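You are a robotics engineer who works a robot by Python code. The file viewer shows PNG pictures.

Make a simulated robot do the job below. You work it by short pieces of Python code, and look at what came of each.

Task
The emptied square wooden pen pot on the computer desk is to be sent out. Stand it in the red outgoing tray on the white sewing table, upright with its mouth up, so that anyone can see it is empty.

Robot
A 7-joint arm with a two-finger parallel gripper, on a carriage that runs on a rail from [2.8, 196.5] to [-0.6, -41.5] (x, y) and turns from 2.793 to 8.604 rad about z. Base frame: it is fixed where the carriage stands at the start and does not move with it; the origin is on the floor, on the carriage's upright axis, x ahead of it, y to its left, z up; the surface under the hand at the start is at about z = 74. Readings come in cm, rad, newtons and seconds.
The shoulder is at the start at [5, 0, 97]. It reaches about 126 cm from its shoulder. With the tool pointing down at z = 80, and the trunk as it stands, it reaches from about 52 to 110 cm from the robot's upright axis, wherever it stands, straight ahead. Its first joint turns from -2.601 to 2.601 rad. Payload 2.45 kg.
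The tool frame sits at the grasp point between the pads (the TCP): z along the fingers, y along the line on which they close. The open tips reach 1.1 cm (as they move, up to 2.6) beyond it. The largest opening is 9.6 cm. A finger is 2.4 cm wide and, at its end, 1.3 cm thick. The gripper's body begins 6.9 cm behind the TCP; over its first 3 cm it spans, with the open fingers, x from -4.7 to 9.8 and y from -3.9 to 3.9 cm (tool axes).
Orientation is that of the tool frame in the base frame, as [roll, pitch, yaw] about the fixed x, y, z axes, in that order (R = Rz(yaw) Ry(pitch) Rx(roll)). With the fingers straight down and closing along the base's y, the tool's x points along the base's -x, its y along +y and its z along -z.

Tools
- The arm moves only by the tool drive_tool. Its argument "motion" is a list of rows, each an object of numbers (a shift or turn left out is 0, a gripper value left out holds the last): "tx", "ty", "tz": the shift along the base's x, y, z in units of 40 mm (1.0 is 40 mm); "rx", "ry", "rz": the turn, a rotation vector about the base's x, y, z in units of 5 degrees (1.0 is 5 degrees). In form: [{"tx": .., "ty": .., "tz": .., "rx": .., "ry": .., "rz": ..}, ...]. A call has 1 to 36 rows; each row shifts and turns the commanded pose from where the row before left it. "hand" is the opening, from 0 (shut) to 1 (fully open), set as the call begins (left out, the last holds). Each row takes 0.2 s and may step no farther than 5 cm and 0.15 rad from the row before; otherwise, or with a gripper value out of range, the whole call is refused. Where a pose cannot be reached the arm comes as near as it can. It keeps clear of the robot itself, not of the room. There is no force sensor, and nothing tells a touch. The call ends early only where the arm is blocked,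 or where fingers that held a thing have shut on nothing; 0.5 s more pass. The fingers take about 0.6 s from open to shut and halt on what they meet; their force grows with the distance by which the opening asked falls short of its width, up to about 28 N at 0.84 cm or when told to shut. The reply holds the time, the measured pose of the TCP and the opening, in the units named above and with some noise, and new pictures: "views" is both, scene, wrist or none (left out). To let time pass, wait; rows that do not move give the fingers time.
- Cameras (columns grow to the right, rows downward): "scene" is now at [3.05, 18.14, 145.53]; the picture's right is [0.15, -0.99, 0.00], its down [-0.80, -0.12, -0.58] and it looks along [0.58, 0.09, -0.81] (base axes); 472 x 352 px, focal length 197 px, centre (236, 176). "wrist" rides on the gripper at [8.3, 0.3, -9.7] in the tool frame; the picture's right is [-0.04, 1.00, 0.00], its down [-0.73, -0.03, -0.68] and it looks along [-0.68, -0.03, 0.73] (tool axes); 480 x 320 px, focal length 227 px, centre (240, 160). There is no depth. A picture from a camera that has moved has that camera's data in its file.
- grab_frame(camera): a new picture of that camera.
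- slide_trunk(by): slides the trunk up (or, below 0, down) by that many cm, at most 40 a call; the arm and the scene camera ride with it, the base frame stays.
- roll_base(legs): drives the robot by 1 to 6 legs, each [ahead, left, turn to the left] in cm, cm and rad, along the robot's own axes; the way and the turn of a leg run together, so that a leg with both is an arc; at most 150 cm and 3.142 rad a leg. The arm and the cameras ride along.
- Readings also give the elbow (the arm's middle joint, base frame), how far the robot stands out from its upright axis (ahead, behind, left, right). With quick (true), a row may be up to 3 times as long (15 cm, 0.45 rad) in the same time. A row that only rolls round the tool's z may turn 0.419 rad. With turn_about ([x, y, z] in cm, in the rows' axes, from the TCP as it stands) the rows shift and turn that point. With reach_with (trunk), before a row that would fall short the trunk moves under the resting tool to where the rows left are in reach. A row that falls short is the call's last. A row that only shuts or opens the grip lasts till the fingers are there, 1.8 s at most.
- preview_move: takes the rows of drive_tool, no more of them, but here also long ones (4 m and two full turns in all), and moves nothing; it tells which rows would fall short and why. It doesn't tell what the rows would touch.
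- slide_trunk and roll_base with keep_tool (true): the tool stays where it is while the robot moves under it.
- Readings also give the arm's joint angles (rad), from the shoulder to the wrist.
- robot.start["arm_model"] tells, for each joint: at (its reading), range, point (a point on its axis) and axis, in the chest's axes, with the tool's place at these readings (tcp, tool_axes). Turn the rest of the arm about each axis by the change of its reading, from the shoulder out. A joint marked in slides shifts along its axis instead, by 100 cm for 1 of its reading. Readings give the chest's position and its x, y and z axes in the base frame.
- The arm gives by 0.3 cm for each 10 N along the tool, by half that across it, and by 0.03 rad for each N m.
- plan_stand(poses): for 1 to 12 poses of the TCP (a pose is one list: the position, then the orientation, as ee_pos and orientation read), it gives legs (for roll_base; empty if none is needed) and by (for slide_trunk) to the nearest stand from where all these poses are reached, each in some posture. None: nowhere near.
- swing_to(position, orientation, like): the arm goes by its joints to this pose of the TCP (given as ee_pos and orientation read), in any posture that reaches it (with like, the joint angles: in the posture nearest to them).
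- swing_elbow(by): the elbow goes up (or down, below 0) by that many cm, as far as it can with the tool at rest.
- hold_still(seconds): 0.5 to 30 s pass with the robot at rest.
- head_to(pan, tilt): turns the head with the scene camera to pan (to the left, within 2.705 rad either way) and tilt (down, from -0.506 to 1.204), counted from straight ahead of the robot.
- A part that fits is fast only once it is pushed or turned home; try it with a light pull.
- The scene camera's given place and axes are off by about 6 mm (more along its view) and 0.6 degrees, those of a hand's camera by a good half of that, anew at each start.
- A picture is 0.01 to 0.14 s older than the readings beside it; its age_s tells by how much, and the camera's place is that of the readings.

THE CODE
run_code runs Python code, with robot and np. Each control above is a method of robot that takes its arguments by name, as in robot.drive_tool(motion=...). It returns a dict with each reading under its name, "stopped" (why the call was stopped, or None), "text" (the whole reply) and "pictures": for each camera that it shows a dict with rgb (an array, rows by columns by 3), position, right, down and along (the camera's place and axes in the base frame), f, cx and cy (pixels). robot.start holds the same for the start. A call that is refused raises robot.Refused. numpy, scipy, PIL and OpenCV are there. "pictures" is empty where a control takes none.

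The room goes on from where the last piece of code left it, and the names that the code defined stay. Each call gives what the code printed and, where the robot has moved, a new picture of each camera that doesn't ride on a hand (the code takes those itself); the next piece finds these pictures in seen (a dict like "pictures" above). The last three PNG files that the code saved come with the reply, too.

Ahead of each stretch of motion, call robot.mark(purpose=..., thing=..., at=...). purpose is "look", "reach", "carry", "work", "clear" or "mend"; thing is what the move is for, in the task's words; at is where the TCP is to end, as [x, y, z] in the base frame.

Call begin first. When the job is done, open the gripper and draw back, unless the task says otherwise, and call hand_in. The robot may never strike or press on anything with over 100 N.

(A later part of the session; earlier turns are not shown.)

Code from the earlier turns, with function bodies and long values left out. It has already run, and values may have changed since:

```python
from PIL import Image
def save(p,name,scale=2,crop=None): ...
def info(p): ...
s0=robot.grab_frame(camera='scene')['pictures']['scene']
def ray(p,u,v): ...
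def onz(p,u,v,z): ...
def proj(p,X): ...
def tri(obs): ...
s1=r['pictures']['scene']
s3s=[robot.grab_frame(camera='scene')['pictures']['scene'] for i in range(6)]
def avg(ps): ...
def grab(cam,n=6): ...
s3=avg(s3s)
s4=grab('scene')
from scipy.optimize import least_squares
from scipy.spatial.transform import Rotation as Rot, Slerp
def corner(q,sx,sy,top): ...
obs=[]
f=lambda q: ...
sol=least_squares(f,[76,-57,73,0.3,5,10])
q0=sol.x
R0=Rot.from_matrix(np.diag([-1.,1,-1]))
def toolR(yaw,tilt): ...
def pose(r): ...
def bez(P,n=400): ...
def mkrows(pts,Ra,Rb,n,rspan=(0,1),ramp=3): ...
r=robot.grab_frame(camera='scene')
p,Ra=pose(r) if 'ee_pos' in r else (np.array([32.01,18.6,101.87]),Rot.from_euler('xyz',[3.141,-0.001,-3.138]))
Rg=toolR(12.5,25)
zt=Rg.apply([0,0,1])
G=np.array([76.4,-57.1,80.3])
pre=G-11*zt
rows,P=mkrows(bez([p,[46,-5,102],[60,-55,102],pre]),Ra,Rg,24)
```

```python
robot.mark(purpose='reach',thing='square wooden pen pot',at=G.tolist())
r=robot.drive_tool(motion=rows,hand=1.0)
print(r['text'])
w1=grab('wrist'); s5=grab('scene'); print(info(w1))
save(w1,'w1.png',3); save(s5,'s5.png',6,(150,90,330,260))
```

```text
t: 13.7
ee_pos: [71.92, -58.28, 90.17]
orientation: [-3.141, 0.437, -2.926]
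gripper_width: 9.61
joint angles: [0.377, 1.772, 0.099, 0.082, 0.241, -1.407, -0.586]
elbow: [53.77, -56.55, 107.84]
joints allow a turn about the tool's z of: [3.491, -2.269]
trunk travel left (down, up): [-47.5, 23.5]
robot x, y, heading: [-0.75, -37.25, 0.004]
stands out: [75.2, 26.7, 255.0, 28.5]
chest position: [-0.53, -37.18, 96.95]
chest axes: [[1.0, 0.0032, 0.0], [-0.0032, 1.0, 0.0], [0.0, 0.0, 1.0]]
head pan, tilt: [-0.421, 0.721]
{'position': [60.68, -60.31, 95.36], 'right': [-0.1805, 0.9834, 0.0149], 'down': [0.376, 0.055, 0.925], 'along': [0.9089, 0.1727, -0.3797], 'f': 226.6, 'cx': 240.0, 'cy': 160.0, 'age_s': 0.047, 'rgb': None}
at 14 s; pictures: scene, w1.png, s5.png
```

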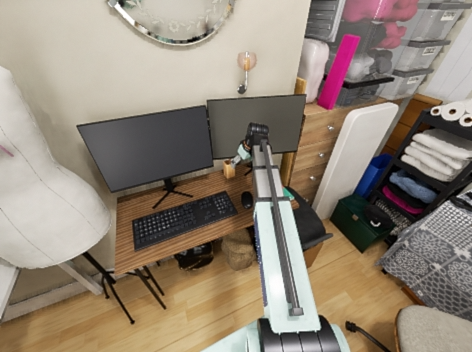

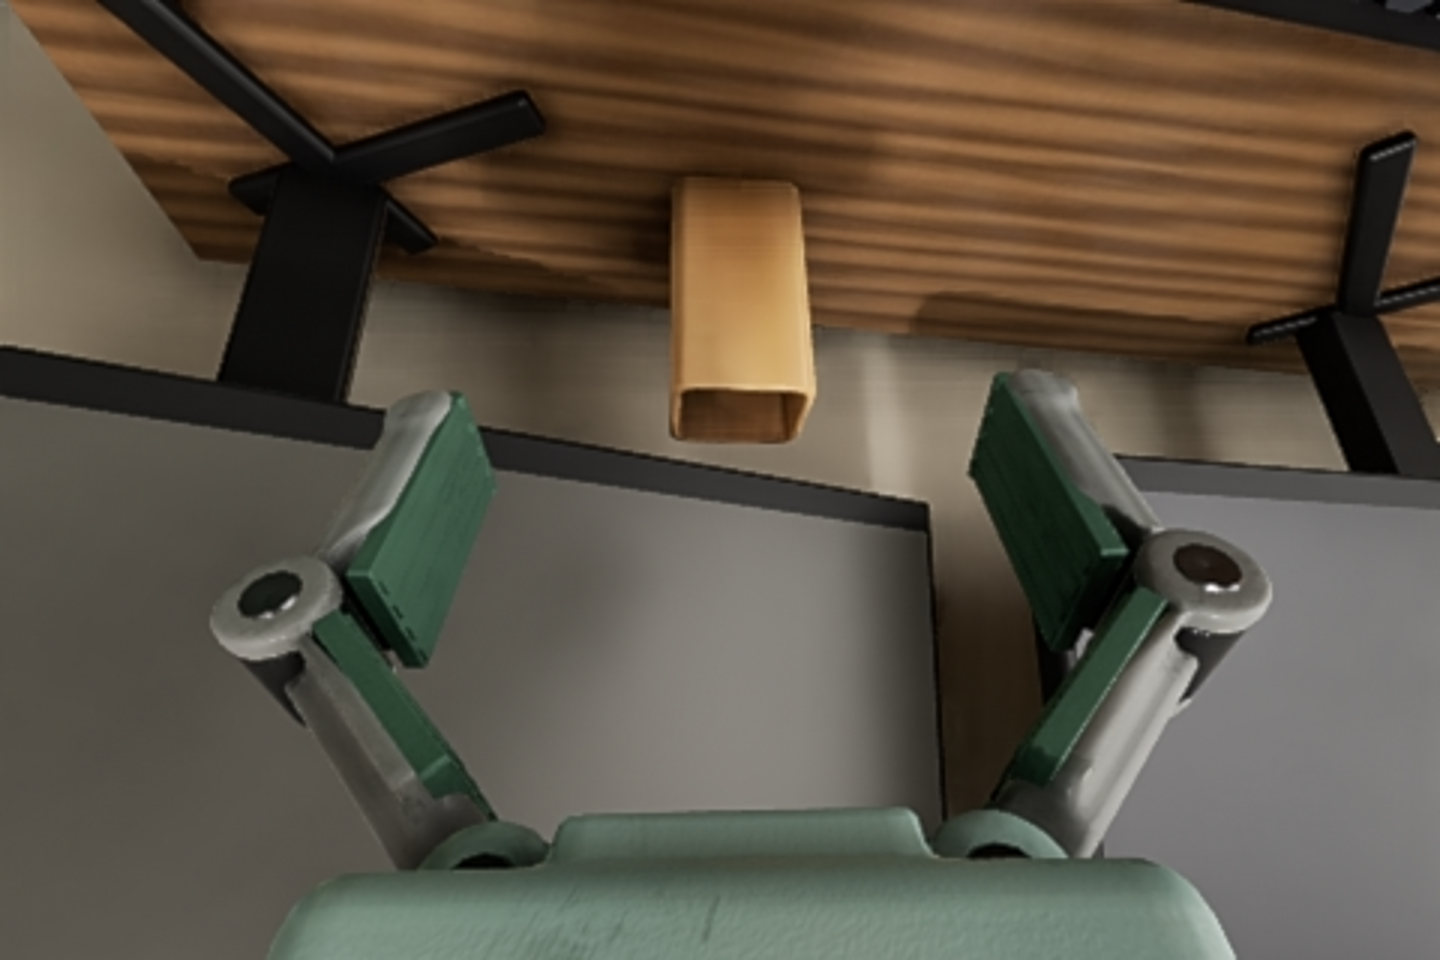

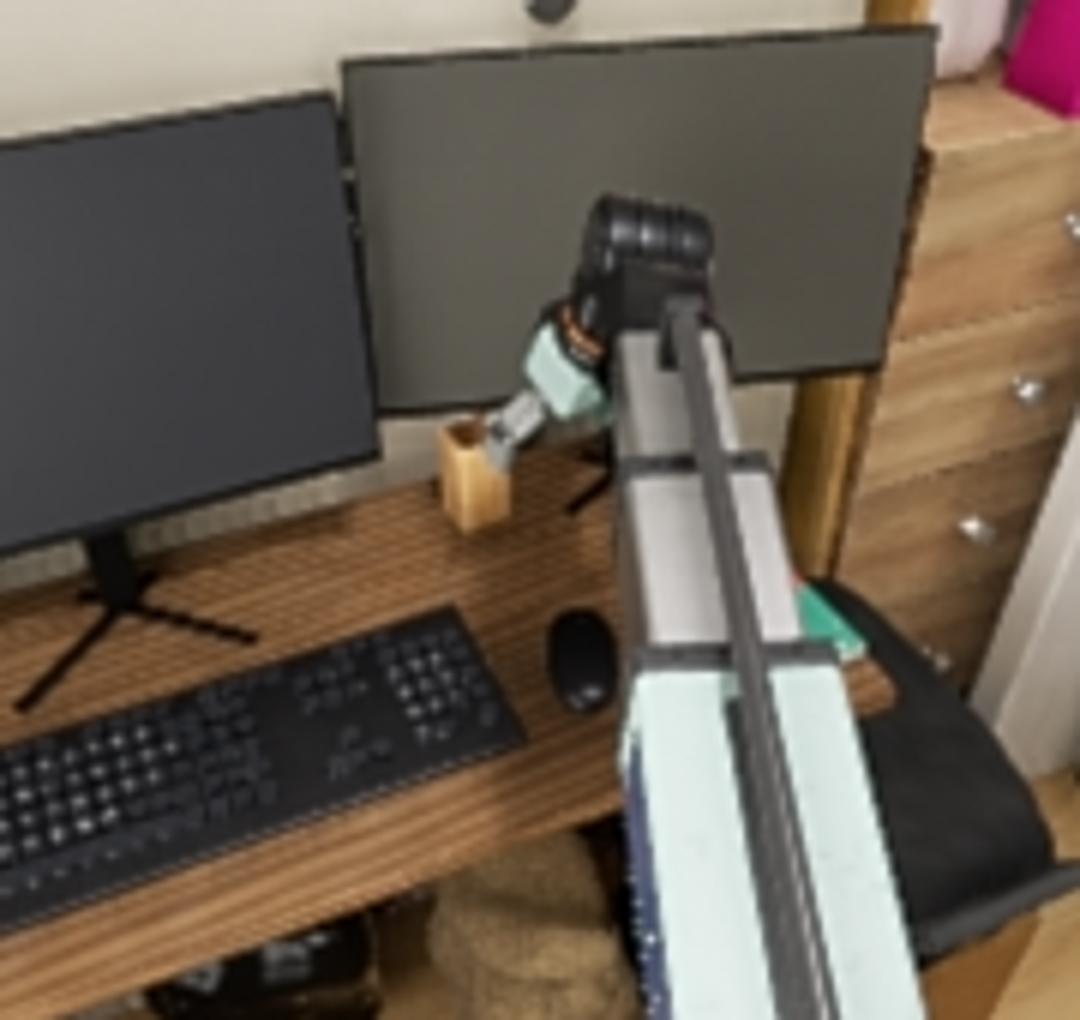

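```python
rpre=r
save(w1,'w1c.png',9,(200,45,300,160))
ow=[(w1,k,u/3,v/3) for k,(u,v) in [((-1,-1,0),(673,176)),((-1,1,0),(799,181)),((-1,-1,1),(669,384)),((-1,1,1),(819,387)),((1,-1,1),(671,441)),((1,1,1),(798,444))]]
def f2(q):
    res=[]
    for p,k,u,v in obs: res.append((proj(p,corner(q,*k)+q[6:9])-[u,v])/0.5)
    for p,k,u,v in ow: res.append((proj(p,corner(q,*k))-[u,v])/0.5)
    res.append(q[6:9]/1.0)
    return np.concatenate(res)
sol=least_squares(f2,np.r_[q0,0,0,0]); q1=sol.x; print(q1,np.degrees(q1[3]),sol.fun[-15:])
print('m2 BL',tri([(w1,929/3,504/3),(s4,637/3,477/3)]))
print('foot2',tri([(w1,535/3,112/3),(s4,735/3,526/3)]))
print('foot1',tri([(w1,1390/3,143/3),(s4,578/3,589/3),(s3,771/3,531/3)]))
print('desk BR',tri([(w1,197/3,260/3),(s4,778/3,481/3)]))
for z in (72.5,73,73.5,74): print(z,onz(w1,673/3,176/3,z),onz(w1,799/3,181/3,z))
```

```text
[ 82.18 -55.49  74.82   0.15   4.81   9.06  -5.69  -1.7   -0.69] 8.37658253152705 [ 0.36 -0.07  0.33 -1.99  1.   -0.33 -2.23 -1.83  2.27  3.2  -1.57  1.33
 -5.69 -1.7  -0.69]
m2 BL (array([ 85.29, -46.64,  85.43]), [[0.73, -1.44], [0.02, -0.38]])
foot2 (array([ 80.34, -63.68,  71.92]), [[-0.74, -2.64], [-0.29, -0.38]])
foot1 (array([ 74.64, -31.36,  73.72]), [[0.82, -2.94], [-0.32, -0.4], [0.03, -0.12]])
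desk BR (array([ 72.31, -67.74,  86.75]), [[2.25, 1.1], [0.19, 0.05]])
72.5 [ 82.36 -58.    72.5 ] [ 81.73 -52.66  72.5 ]
73 [ 81.88 -58.05  73.  ] [ 81.27 -52.82  73.  ]
73.5 [ 81.41 -58.11  73.5 ] [ 80.81 -52.99  73.5 ]
74 [ 80.93 -58.16  74.  ] [ 80.35 -53.16  74.  ]
at 14 s; pictures: w1c.png
```

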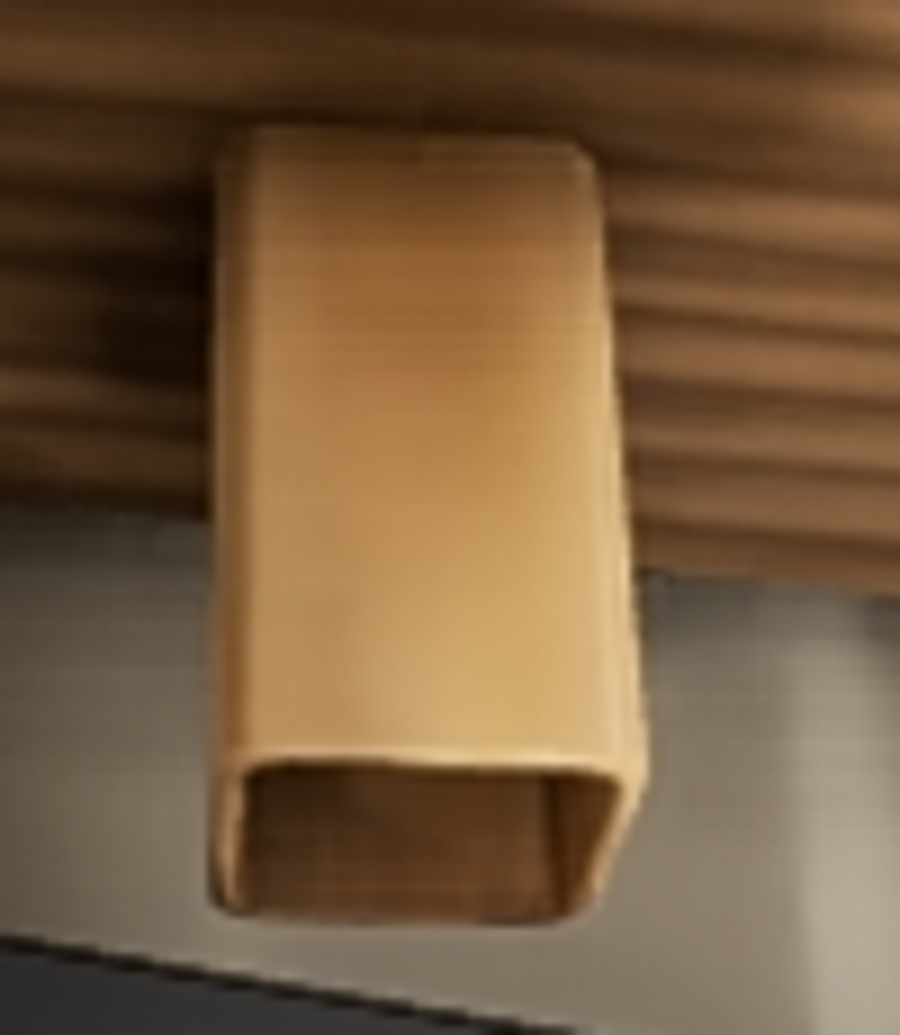

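```python
s6=grab('scene'); w2=grab('wrist')
print(np.abs(w2['rgb']-w1['rgb']).mean(), np.abs(w2['rgb']-w1['rgb'])[50:150,215:280].mean())
a=Image.fromarray(s4['rgb'].astype(np.uint8)).crop((180,130,300,220)).resize((720,540),Image.BICUBIC)
b=Image.fromarray(s6['rgb'].astype(np.uint8)).crop((180,130,300,220)).resize((720,540),Image.BICUBIC)
c=Image.new('RGB',(1440,540)); c.paste(a,(0,0)); c.paste(b,(720,0)); c.save('cmp.png')
Image.fromarray(np.clip(np.abs(s6['rgb']-s4['rgb'])*3,0,255).astype(np.uint8)).resize((944,704)).save('diff.png')
save(s6,'s6c.png',24,(212,152,246,186))
```

```text
0.35010416666666666 0.352974358974359
at 14 s; pictures: cmp.png, diff.png, s6c.png
```

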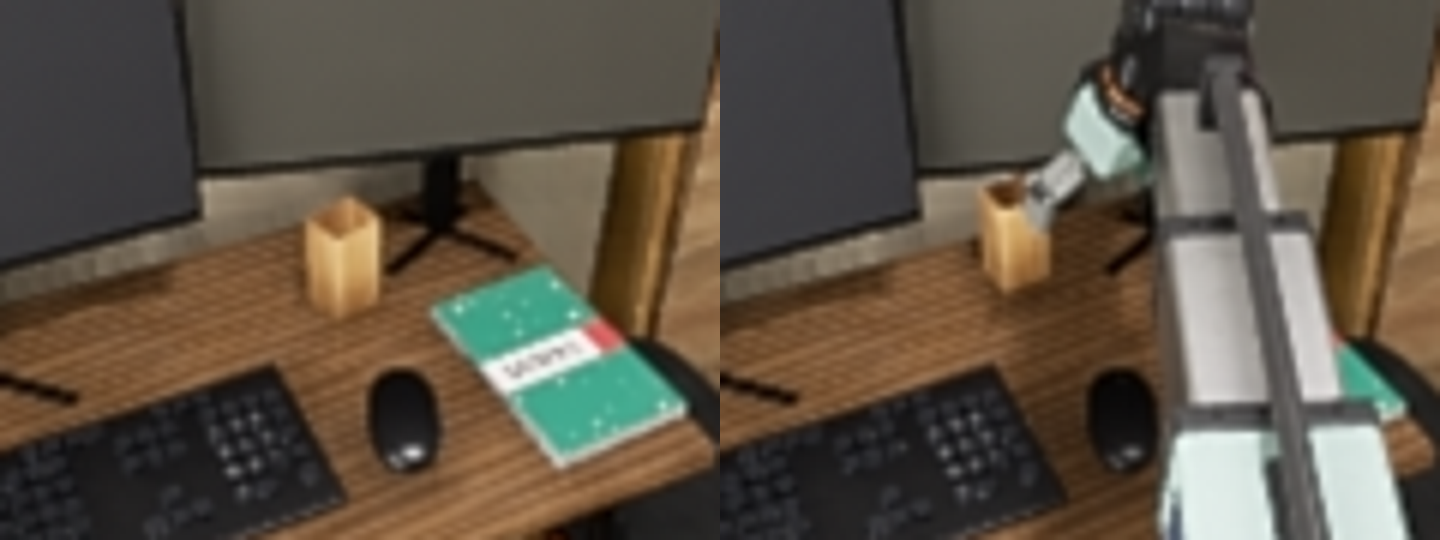

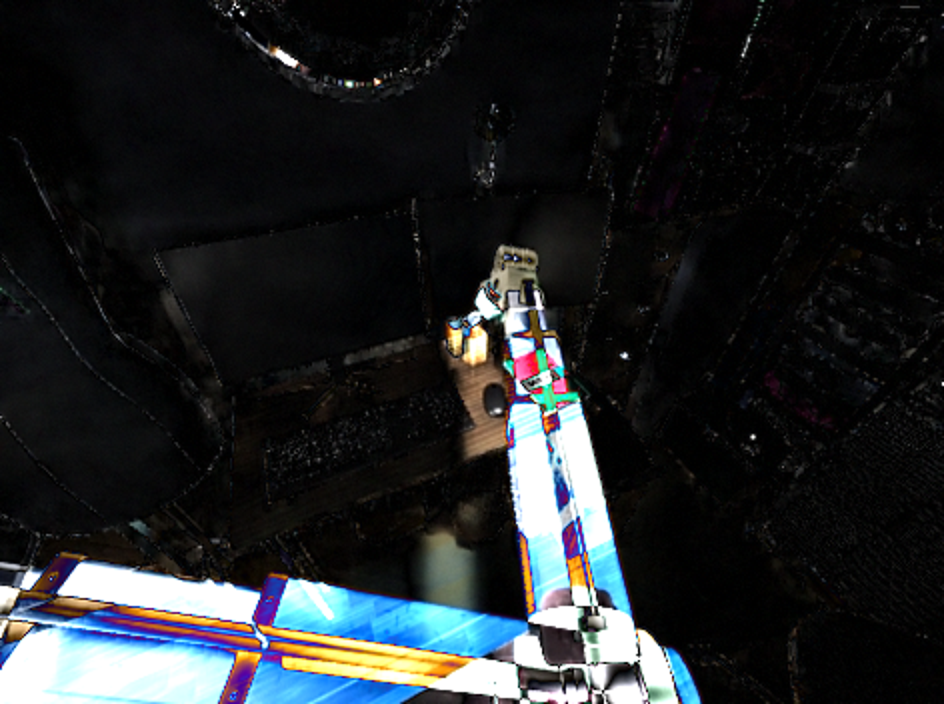

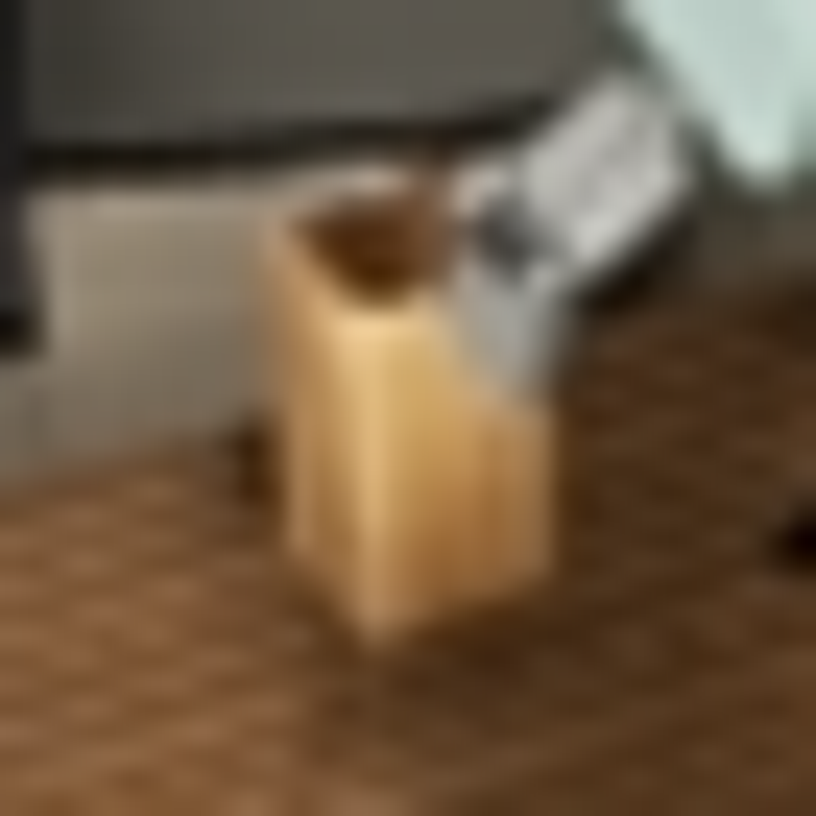

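```python
def adj(p,e):
    M=np.array([p['right'],p['down'],p['along']],float).T
    M2=M@Rot.from_rotvec(np.radians(e[3:6])).as_matrix()
    q={k:p[k] for k in ('f','cx','cy')}
    q['position']=np.array(p['position'],float)+M@e[:3]; q['right'],q['down'],q['along']=M2.T
    return q
def isw(p): return p['cx']==240
pts={'deskFL':[(s3,637,718),(s4,346,824),(s0,855,586),(s1,527,748)],'deskFR':[(s3,1066,552),(s4,898,617)],
'kbFL':[(s3,671,660),(s4,406,753),(s0,908,549),(s1,553,681)],'kbFR':[(s3,908,571),(s4,715,641),(s0,1237,586),(s1,768,544)],
'm1TL':[(s3,547,326),(s4,231,377),(s0,951,148),(s1,346,355)],'m1TR':[(s3,839,281),(s4,618,316),(s0,1386,177),(s1,655,277)],
'm1BL':[(s3,586,513),(s4,336,578),(s0,890,373),(s1,432,548)],'m1BR':[(s3,830,451),(s4,640,499),(s0,1214,405),(s1,675,442)],
'm2TL':[(s3,832,268),(s4,621,299),(s0,1382,158),(s1,647,265)],'m2TR':[(s3,1088,254),(s4,919,283)],'m2BR':[(s3,1040,414),(s4,892,455)],
'm2BL':[(w1,929,504),(s4,637,478)],'foot1':[(w1,1390,143),(s4,578,589),(s3,771,531)],'book':[(s3,921,495),(s4,755,545)]}
names=list(pts)
o6=[(s6,k,212+u/24,152+v/24) for k,(u,v) in [((1,1,1),(262,215)),((-1,1,1),(362,335)),((-1,1,0),(368,655)),((1,1,0),(280,545)),((-1,-1,0),(558,578))]]
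ow=[(w1,k,200+u/9,45+v/9) for k,(u,v) in [((-1,-1,0),(218,124)),((-1,1,0),(603,141)),((-1,-1,1),(208,748)),((-1,1,1),(655,762)),((1,-1,1),(212,918)),((1,1,1),(594,928))]]
def fb(x):
    es,ew,q=x[:6],x[6:12],x[12:18]; X=x[18:].reshape(-1,3); res=[es/np.array([.5,.5,.9,.5,.5,.5]),ew/np.array([.3,.3,.5,.3,.3,.3])]
    A=lambda p:adj(p,ew if isw(p) else es)
    for i,n in enumerate(names):
        for p,u,v in pts[n]: res.append((proj(A(p),X[i])-[u/3,v/3])/(1.0 if isw(p) else 0.45))
    for p,k,u,v in o6+ow: res.append((proj(A(p),corner(q,*k))-[u,v])/0.5)
    Z=lambda n:X[names.index(n)][2]
    res.append(np.array([Z('deskFL')-q[2],Z('deskFR')-q[2],Z('m2BL')-Z('m2BR'),Z('m1BL')-Z('m1BR'),Z('m1TL')-Z('m1TR'),Z('m2TL')-Z('m2TR'),Z('kbFL')-Z('kbFR')])/0.2)
    return np.concatenate(res)
x0=np.r_[np.zeros(12),83.5,-55,73.3,.12,5,9.5,np.concatenate([tri([(p,u/3,v/3) for p,u,v in pts[n]])[0] for n in names])]
sol=least_squares(fb,x0); xb=sol.x; sd=np.sqrt(np.diag(np.linalg.inv(sol.jac.T@sol.jac)))
print('es',xb[:6],'ew',xb[6:12]); q2=xb[12:18]; print('pot',q2,np.degrees(q2[3]),sd[12:18],np.std(sol.fun))
XB=dict(zip(names,xb[18:].reshape(-1,3)))
for n in names: print(n,XB[n])
es,ew=xb[:6],xb[6:12]
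print('mon edge by wrist',[onz(adj(w1,ew),u/3,v/3,XB['m2BL'][2]) for u,v in [(0,346),(485,428),(929,504)]])
print('mouse',tri([(adj(s3,es),926/3,538/3),(adj(s4,es),742/3,600/3),(adj(s0,es),1285/3,559/3)]),[onz(adj(s4,es),u/3,v/3,74.5) for u,v in [(738,573),(745,628),(724,600),(760,598)]])
print('kb back right',onz(adj(s4,es),677/3,572/3,74.5),'foot2',onz(adj(w1,ew),527/3,90/3,73.5),onz(adj(w1,ew),546/3,130/3,74))
```

```text
es [ 0.47 -0.3  -0.61  0.47 -0.08  0.17] ew [-0.2  -0.05 -0.09 -0.41 -0.25  0.16]
pot [ 83.26 -55.57  74.15   0.12   5.11   9.33] 6.979942937476542 [0.36 0.24 0.41 0.01 0.09 0.16] 0.7094477012768323
deskFL [48.53  3.7  74.06]
deskFR [ 48.09 -77.97  74.17]
kbFL [54.92 -3.78 75.09]
kbFR [ 55.43 -48.37  75.07]
m1TL [ 83.71   0.9  116.35]
m1TR [ 83.15 -45.88 116.21]
m1BL [79.44  0.87 86.83]
m1BR [ 78.77 -45.44  86.89]
m2TL [ 89.04 -48.37 116.08]
m2TR [ 76.9  -93.58 116.06]
m2BR [ 73.46 -93.19  85.82]
m2BL [ 85.6  -47.01  85.81]
foot1 [ 74.9  -31.95  74.44]
book [ 71.28 -63.75  75.76]
mon edge by wrist [array([ 77.68, -75.23,  85.81]), array([ 80.64, -64.24,  85.81]), array([ 85.37, -47.08,  85.81])]
mouse (array([ 59.97, -55.41,  76.44]), [[-0.0, 0.11], [-0.11, -0.28], [0.03, 0.23]]) [array([ 67.29, -58.4 ,  74.5 ]), array([ 55.8 , -53.99,  74.5 ]), array([ 62.57, -53.48,  74.5 ]), array([ 60.52, -59.16,  74.5 ])]
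kb back right [ 71.88 -48.77  74.5 ] foot2 [ 78.62 -63.88  73.5 ] [ 79.76 -63.26  74.  ]
at 14 s; pictures: none, as the robot has not moved
```

```python
p,Ra=pose(rpre)
Rg=toolR(7,52); fw=np.array([np.cos(np.radians(7)),np.sin(np.radians(7)),0])
G=np.array([83.26,-55.57,79.6])-0.9*fw
mid=G-5.8*fw+[0,0,4.1]; print(G,mid)
rows,P=mkrows(bez([p,[73.3,-57.2,86.3],mid]),Ra,Rg,7,ramp=1)
rows2,_=mkrows([mid,G],Rg,Rg,5,ramp=1)
pv=robot.preview_move(motion=rows+rows2)['text']; print(pv)
if 'every row' in pv:
    robot.mark(purpose='reach',thing='square wooden pen pot',at=G.tolist())
    r=robot.drive_tool(motion=rows); print(r['text'])
    w3=grab('wrist'); s7=grab('scene'); print(info(w3))
    import cv2
    def overlay(p,e,q,name,sc=3):
        im=cv2.resize(p['rgb'].astype(np.uint8),None,fx=sc,fy=sc,interpolation=cv2.INTER_CUBIC)
        for sx in(-1,1):
            for sy in(-1,1):
                for t in(0,1):
                    u=proj(adj(p,e),corner(q,sx,sy,t))*sc; cv2.circle(im,(int(u[0]),int(u[1])),3,(0,0,255),-1)
        Image.fromarray(im).save(name)
    overlay(w3,ew,q2,'w3.png'); save(s7,'s7.png',6,(150,90,330,260))
```

```text
[ 82.37 -55.68  79.6 ] [ 76.61 -56.39  83.7 ]
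len 8.3 max step 1.39
len 7.1 max step 1.78
every row is in reach
t: 16.3
ee_pos: [76.5, -56.24, 83.79]
orientation: [-3.136, 0.906, -3.012]
gripper_width: 9.61
joint angles: [0.368, 1.574, 0.073, 0.056, 0.534, -0.805, -0.71]
elbow: [50.23, -54.65, 97.23]
joints allow a turn about the tool's z of: [3.665, -2.269]
trunk travel left (down, up): [-47.5, 23.5]
robot x, y, heading: [-0.75, -37.25, 0.004]
stands out: [79.3, 26.7, 255.0, 26.7]
chest position: [-0.53, -37.18, 96.95]
chest axes: [[1.0, 0.0032, 0.0], [-0.0032, 1.0, 0.0], [0.0, 0.0, 1.0]]
head pan, tilt: [-0.421, 0.721]
{'position': [63.83, -57.38, 83.13], 'right': [-0.1004, 0.9946, 0.028], 'down': [-0.0782, -0.0359, 0.9963], 'along': [0.9919, 0.0979, 0.0813], 'f': 226.6, 'cx': 240.0, 'cy': 160.0, 'age_s': 0.049, 'rgb': None}
at 16 s; pictures: scene, w3.png, s7.png
```

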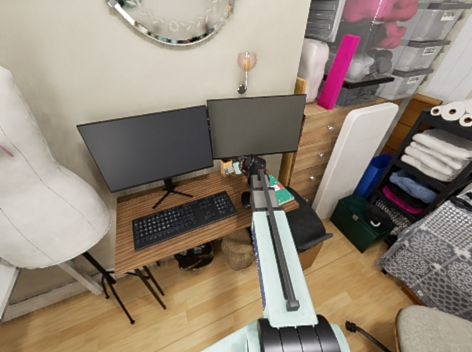

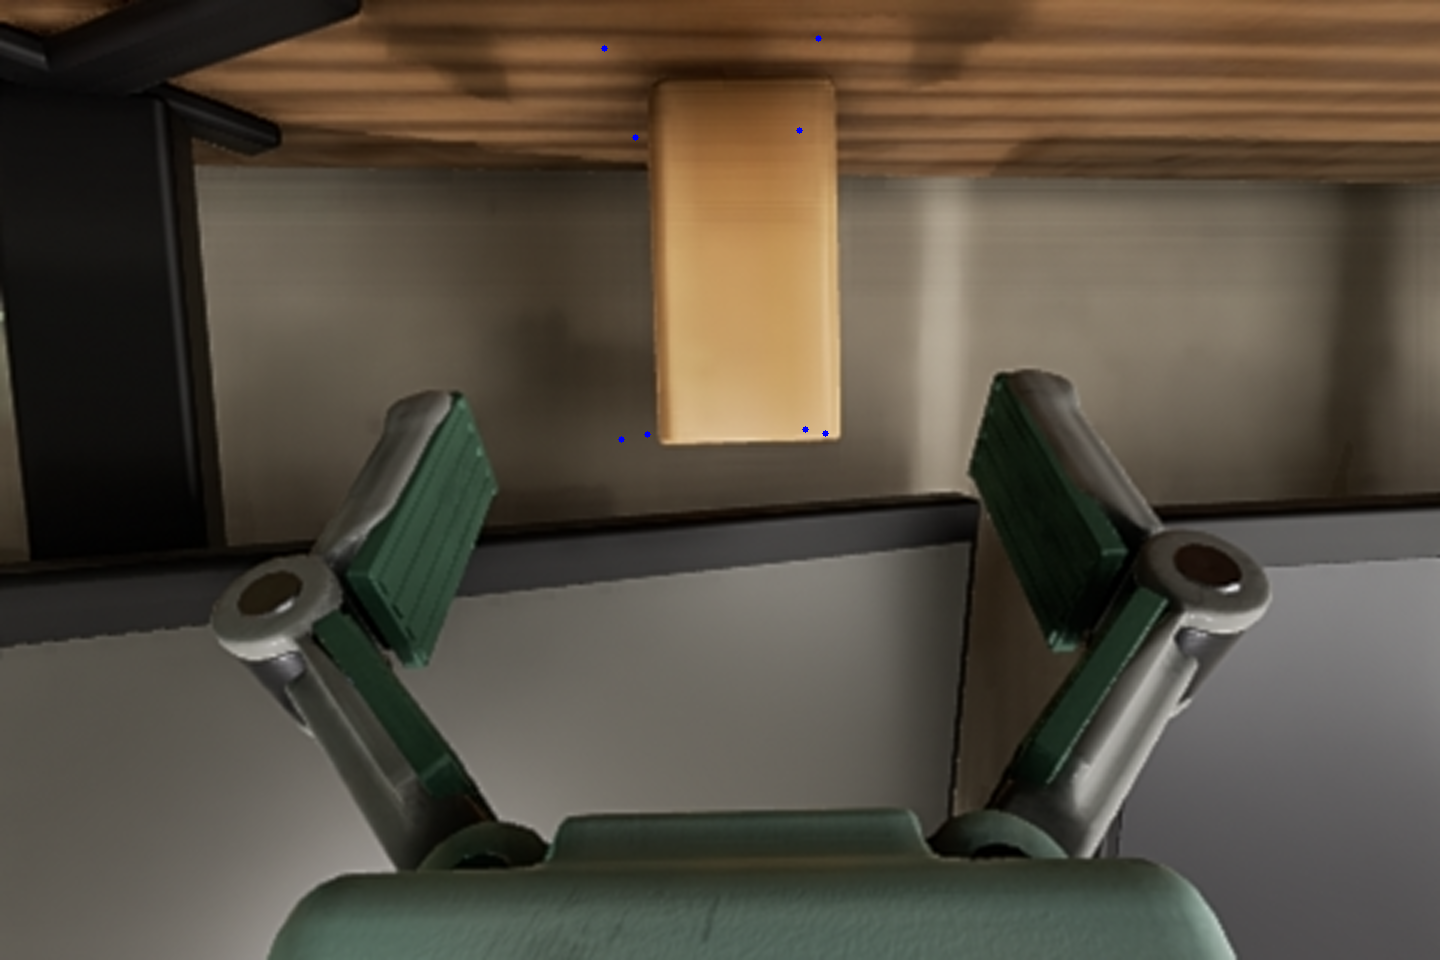

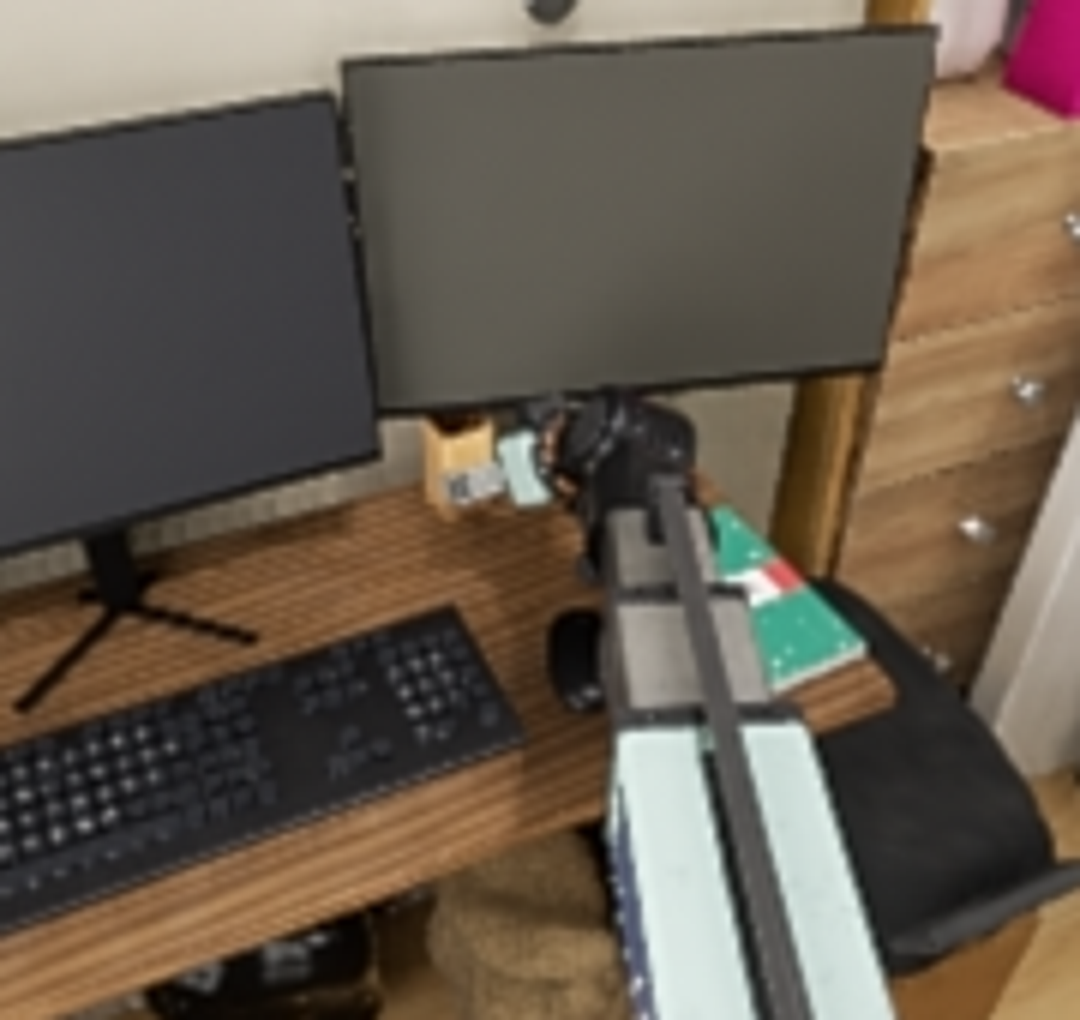

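```python
rmid=r
r=robot.hold_still(seconds=1.5); print(r['t'],r['ee_pos'],r['orientation'])
w4=grab('wrist'); s8=grab('scene')
print(np.abs(w4['rgb']-w3['rgb'])[15:160,205:290].mean(), np.abs(w4['rgb']-w3['rgb'])[15:160,205:290].max())
save(w4,'w4.png',3); save(w4,'w4c.png',7,(190,10,310,160)); save(s8,'s8c.png',16,(205,145,265,195))
```

```text
17.8 [76.51, -56.23, 83.79] [-3.136, 0.906, -3.012]
3.5351814288933965 26.5
at 18 s; pictures: scene, w4.png, w4c.png, s8c.png
```

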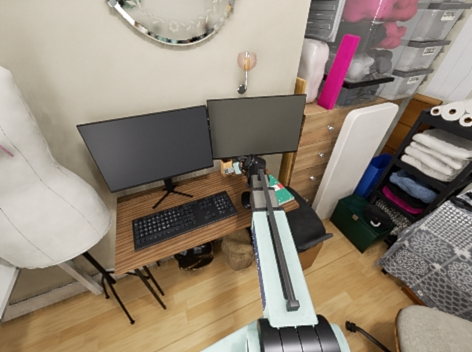

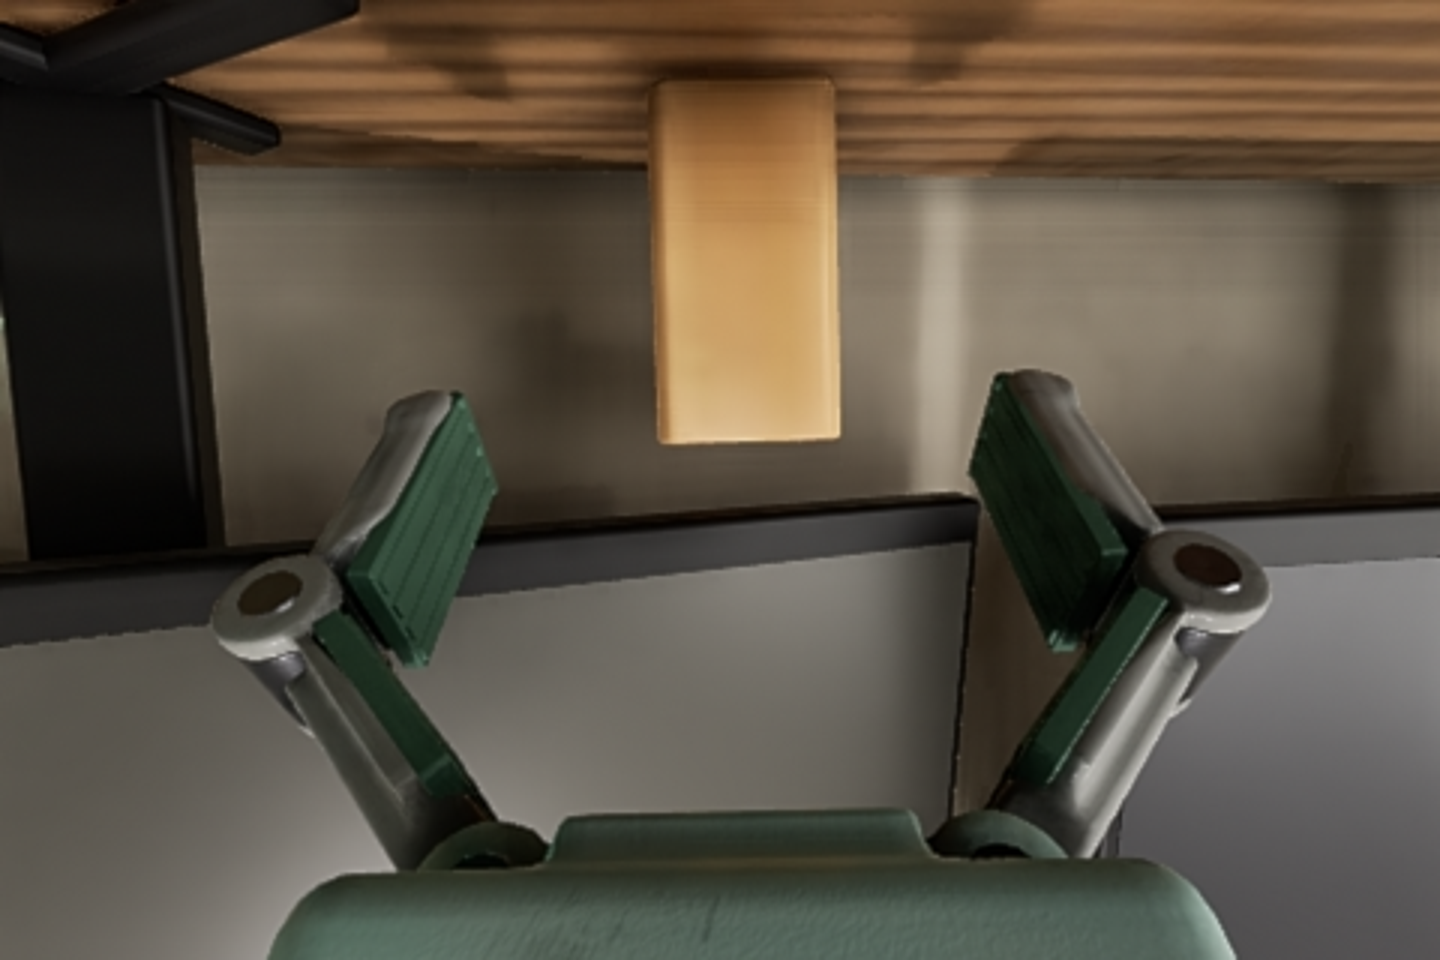

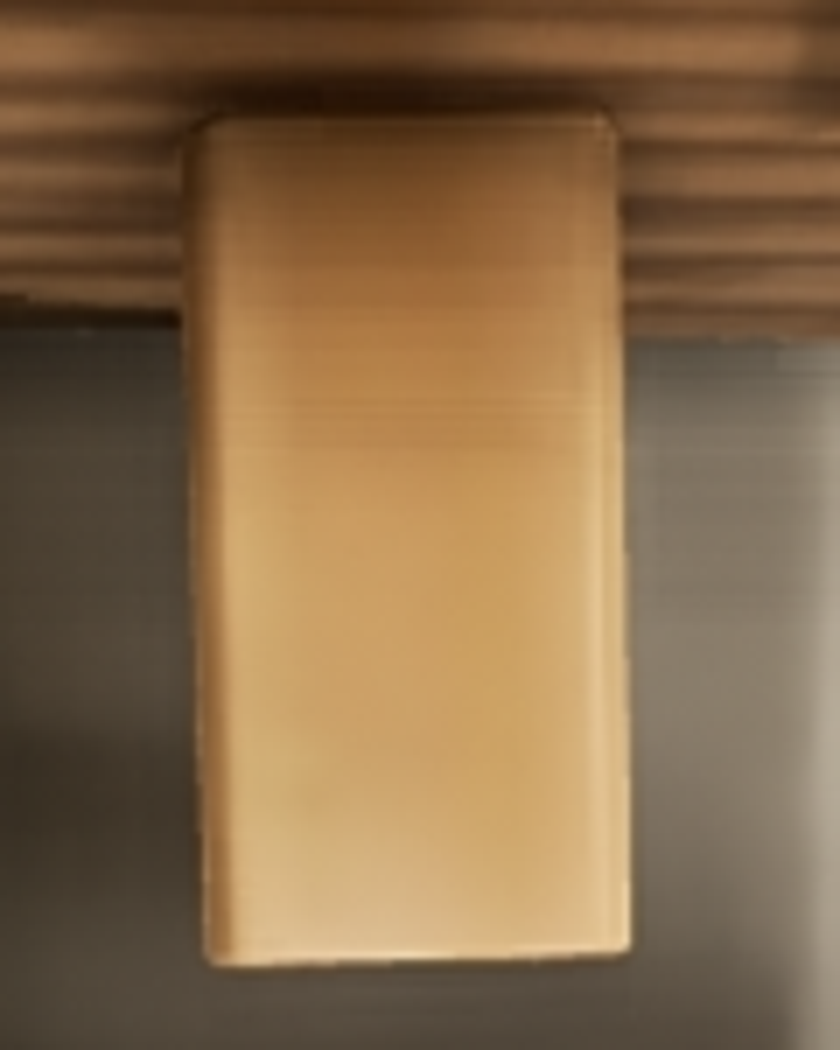

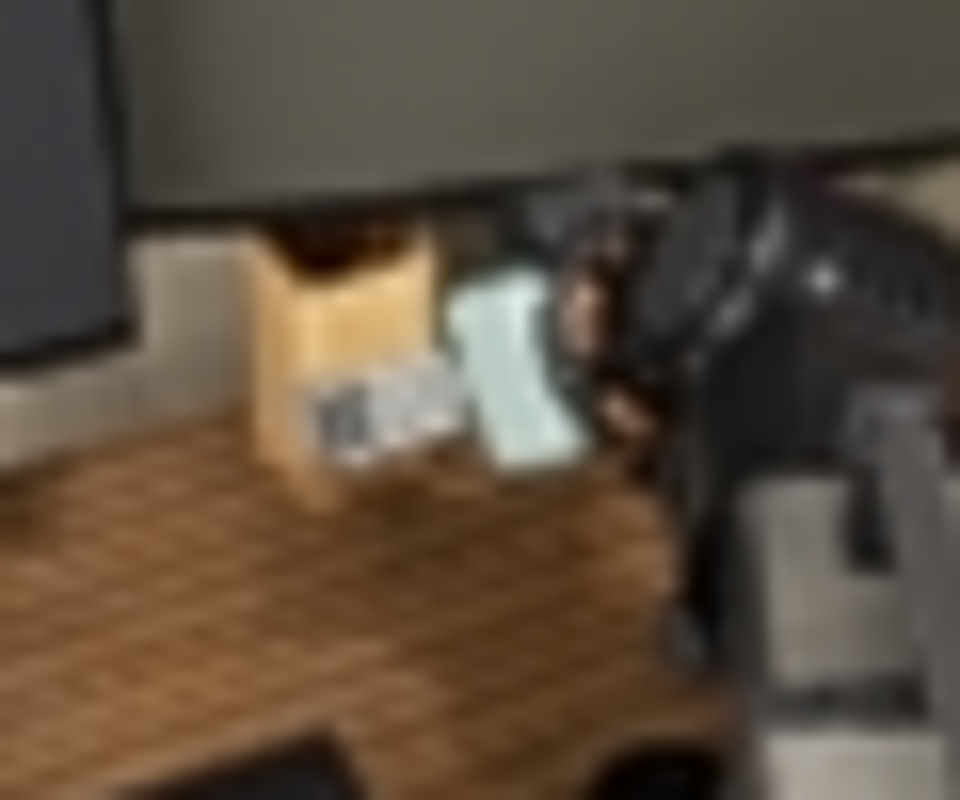

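```python
pts['m2BL']=[(w1,929,504),(s4,637,478),(w4,979,502)]
pts['bez']=[(w1,926,532),(w4,972,542)]
pts['rfoot']=[(w1,438,243),(w4,281,143)]
pts['junc']=[(w1,334,148),(w4,46,38)]
names=list(pts)
o4=[(w4,k,190+u/7,10+v/7) for k,(u,v) in [((-1,-1,0),(178,116)),((-1,1,0),(624,108)),((-1,-1,1),(203,968)),((-1,1,1),(636,954))]]
o8=[(s8,k,205+u/16,145+v/16) for k,(u,v) in [((-1,1,1),(303,288)),((-1,1,0),(310,512)),((-1,-1,1),(436,250))]]
def fb(x):
    es,ew,q=x[:6],x[6:12],x[12:18]; qn=np.array([x[18],x[19],q[2],x[20],q[4],q[5]]); X=x[21:].reshape(-1,3); res=[es/np.array([.5,.5,.9,.5,.5,.5]),ew/np.array([.3,.3,.5,.3,.3,.3])]
    A=lambda p:adj(p,ew if isw(p) else es)
    for i,n in enumerate(names):
        for p,u,v in pts[n]: res.append((proj(A(p),X[i])-[u/3,v/3])/(1.0 if isw(p) else 0.45))
    for p,k,u,v in o6+ow: res.append((proj(A(p),corner(q,*k))-[u,v])/0.7)
    for p,k,u,v in o4+o8: res.append((proj(A(p),corner(qn,*k))-[u,v])/0.7)
    Z=lambda n:X[names.index(n)][2]
    res.append(np.array([Z('deskFL')-q[2],Z('deskFR')-q[2],Z('m2BL')-Z('m2BR'),Z('m1BL')-Z('m1BR'),Z('m1TL')-Z('m1TR'),Z('m2TL')-Z('m2TR'),Z('kbFL')-Z('kbFR')])/0.2)
    return np.concatenate(res)
x0=np.r_[np.zeros(12),83.5,-55,73.3,.12,5,9.5,85.5,-54.5,.1,np.concatenate([tri([(p,u/3,v/3) for p,u,v in pts[n]])[0] for n in names])]
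sol=least_squares(fb,x0); xb=sol.x; sd=np.sqrt(np.diag(np.linalg.inv(sol.jac.T@sol.jac)))
es,ew=xb[:6],xb[6:12]; q2=xb[12:18]; q3=np.array([xb[18],xb[19],q2[2],xb[20],q2[4],q2[5]])
print('es',es,'ew',ew); print('pot before',q2,'now',q3,np.degrees(q3[3]),sd[12:21],np.std(sol.fun))
XB=dict(zip(names,xb[21:].reshape(-1,3)))
for n in names: print(n,XB[n])
print('mon edge by wrist',[onz(adj(w1,ew),u/3,v/3,XB['m2BL'][2]) for u,v in [(0,346),(485,428),(929,504)]])
print('desk back',[onz(adj(w4,ew),u/3,v/3,q3[2]) for u,v in [(200,166),(900,178),(1400,184)]])
print('mouse',tri([(adj(s3,es),926/3,538/3),(adj(s4,es),742/3,600/3),(adj(s0,es),1285/3,559/3)]))
# draw gripper box on scene picture
p,Ra=pose(r); sc=12; crop=(215,140,295,215)
im=np.array(Image.fromarray(s8['rgb'].astype(np.uint8)).crop(crop).resize((80*sc,75*sc),Image.BICUBIC))
im=(255*(im/255.)**0.6).astype(np.uint8)
for x in(-4.7,2):
  for y in(-3.9,3.9):
    for z in(-6.9,-9.9):
        u=(proj(adj(s8,es),p+Ra.apply([x,y,z]))-crop[:2])*sc; cv2.circle(im,(int(u[0]),int(u[1])),4,(255,0,0) if x<0 else (0,0,255),-1)
for X in [(0,4.8,0),(8.3,0.3,-9.7),(0,0,-21.66)]:
    u=(proj(adj(s8,es),p+Ra.apply(X))-crop[:2])*sc; cv2.circle(im,(int(u[0]),int(u[1])),4,(0,255,0),-1)
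Image.fromarray(im).save('g.png')
def saveg(p,name,scale,crop,g=0.6):
    q=dict(p); q['rgb']=255*(np.asarray(p['rgb'])/255.)**g; save(q,name,scale,crop)
saveg(s6,'g6.png',12,(215,110,295,185)); saveg(s0,'g0.png',9,(25,70,135,185))
```

```text
es [ 0.62 -0.09 -0.24  0.32 -0.07  0.17] ew [-0.13 -0.31  0.12 -0.08 -0.05  0.01]
pot before [ 82.79 -55.52  74.     0.13   4.97   9.32] now [ 84.6  -54.68  74.     0.07   4.97   9.32] 4.15264329236102 [0.14 0.24 0.27 0.01 0.07 0.13 0.21 0.24 0.03] 0.6310429778835077
deskFL [48.26  3.56 73.83]
deskFR [ 47.75 -77.73  74.  ]
kbFL [54.79 -3.91 74.59]
kbFR [ 55.28 -48.48  74.57]
m1TL [ 83.71   0.74 115.75]
m1TR [ 83.11 -46.03 115.6 ]
m1BL [79.34  0.73 86.26]
m1BR [ 78.64 -45.56  86.32]
m2TL [ 89.03 -48.55 115.45]
m2TR [ 76.87 -93.72 115.42]
m2BR [ 72.97 -92.82  85.56]
m2BL [ 84.98 -47.07  85.58]
foot1 [ 74.66 -32.01  74.08]
book [ 71.21 -63.9   75.12]
bez [ 84.59 -47.52  86.82]
rfoot [ 85.64 -67.9   74.35]
junc [ 81.88 -71.03  73.55]
mon edge by wrist [array([ 77.51, -74.86,  85.58]), array([ 80.3 , -64.02,  85.58]), array([ 84.72, -47.26,  85.58])]
desk back [array([ 88.44, -71.81,  74.  ]), array([ 89.08, -48.06,  74.  ]), array([ 89.37, -27.18,  74.  ])]
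mouse (array([ 59.82, -55.51,  75.93]), [[0.05, 0.05], [-0.12, -0.28], [-0.08, 0.26]])
at 18 s; pictures: g.png, g6.png, g0.png
```

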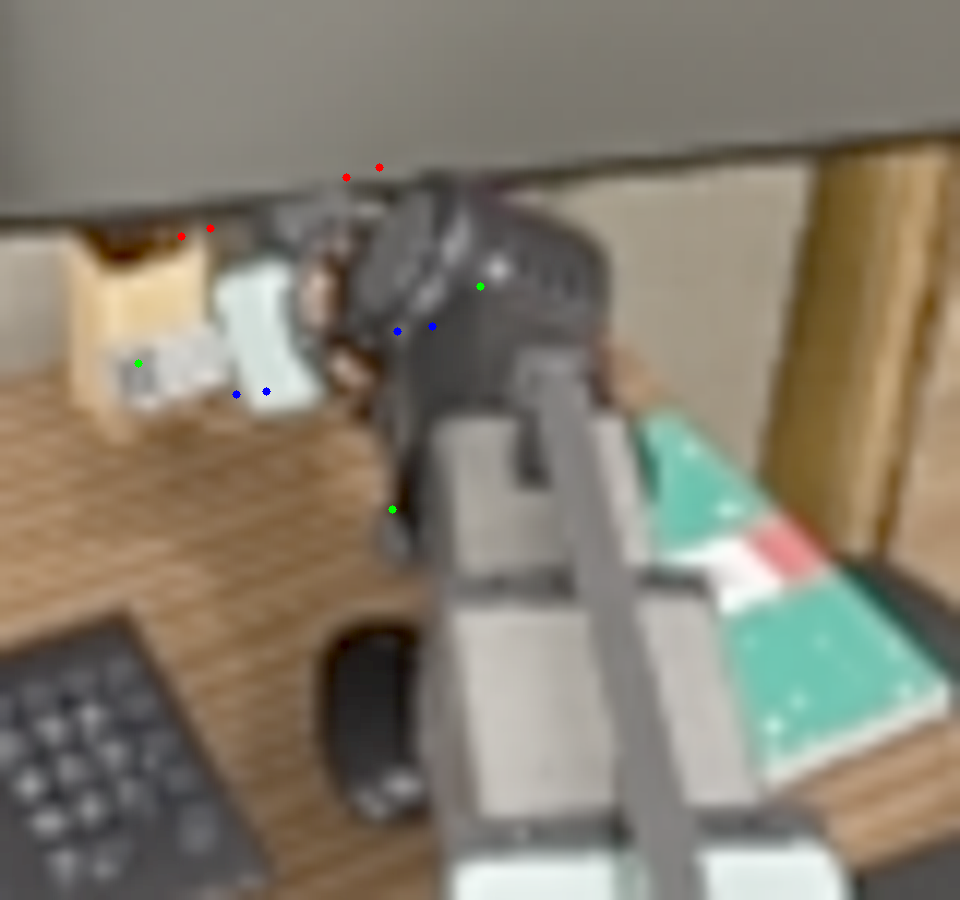

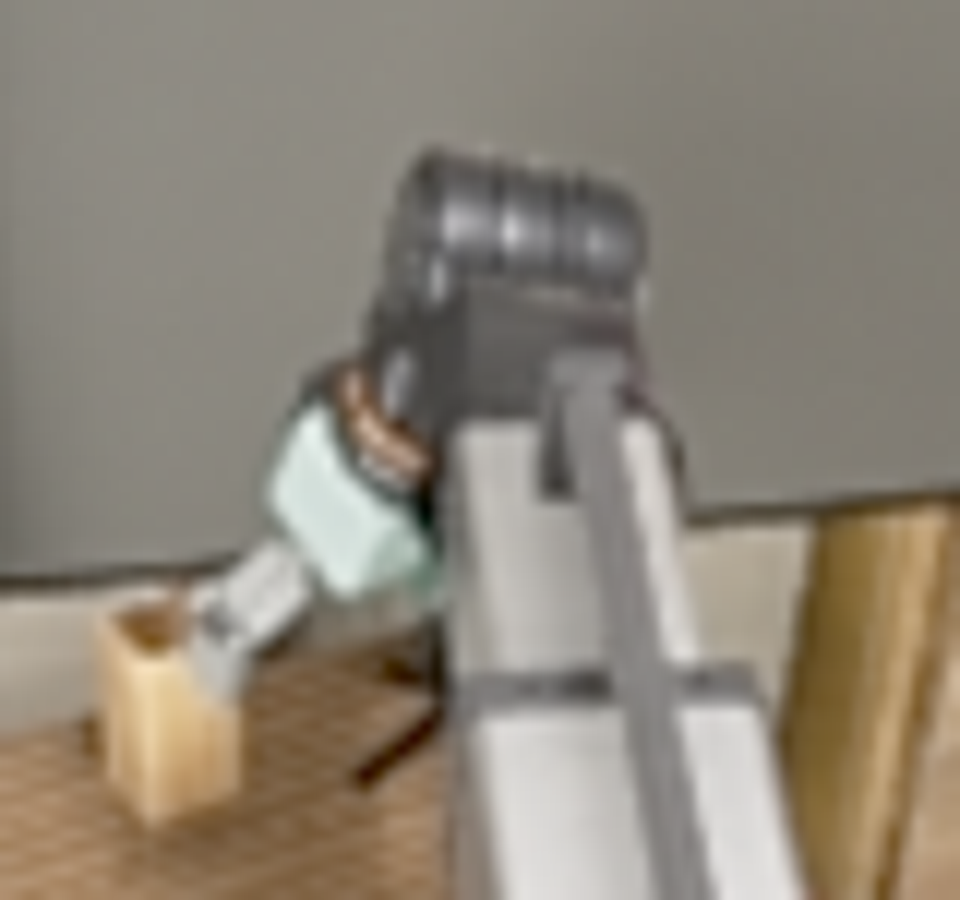

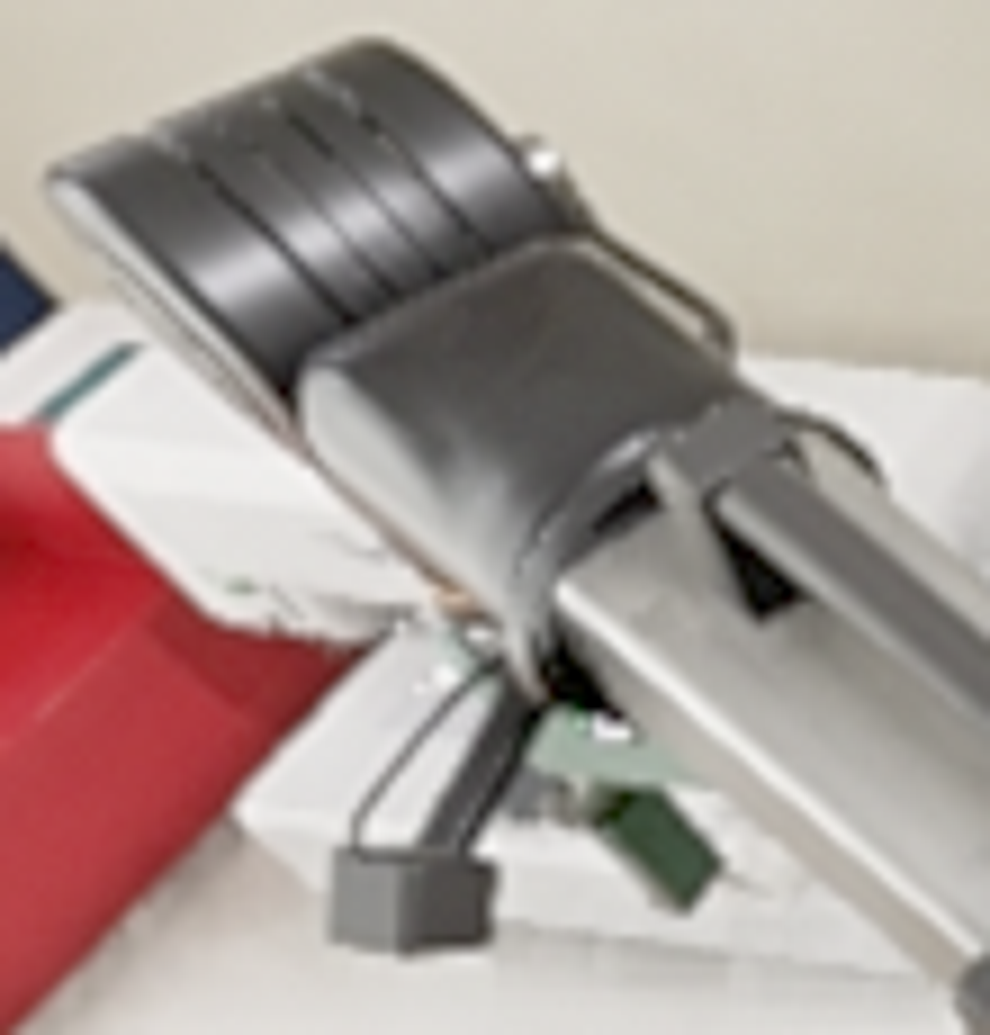

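```python
p,Ra=pose(r)
Rg=toolR(4,54); fw=np.array([np.cos(np.radians(4)),np.sin(np.radians(4)),0])
G=np.array([84.6,-54.68,79.65])-1.15*fw
rows,P=mkrows(bez([p,[80,-55.0,81.5],G]),Ra,Rg,6,rspan=(0,.7),ramp=1); print(P)
pv=robot.preview_move(motion=rows)['text']; print(pv)
if 'every row' in pv:
    robot.mark(purpose='reach',thing='square wooden pen pot',at=G.tolist())
    r=robot.drive_tool(motion=rows,hand=0.88); print(r['text'])
    w5=grab('wrist'); s9=grab('scene')
    overlay(w5,ew,q3,'w5.png'); saveg(s9,'s9.png',10,(195,125,295,215),0.7)
```

```text
len 8.2 max step 1.65
[[ 76.51 -56.23  83.79]
 [ 77.17 -56.    83.36]
 [ 78.52 -55.6   82.5 ]
 [ 79.9  -55.27  81.66]
 [ 81.3  -55.    80.84]
 [ 82.73 -54.82  80.04]
 [ 83.45 -54.76  79.65]]
every row is in reach
t: 19.4
ee_pos: [83.53, -54.81, 79.6]
orientation: [-3.141, 0.947, -3.07]
gripper_width: 8.47
joint angles: [0.3, 1.497, 0.101, 0.084, 0.503, -0.646, -0.635]
elbow: [56.58, -53.4, 93.05]
joints allow a turn about the tool's z of: [3.665, -2.269]
trunk travel left (down, up): [-47.5, 23.5]
robot x, y, heading: [-0.75, -37.25, 0.004]
stands out: [86.4, 26.7, 255.0, 25.4]
chest position: [-0.52, -37.27, 97.04]
chest axes: [[1.0, 0.0032, 0.0], [-0.0032, 1.0, 0.0], [0.0, 0.0, 1.0]]
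head pan, tilt: [-0.421, 0.721]
at 19 s; pictures: scene, w5.png, s9.png
```

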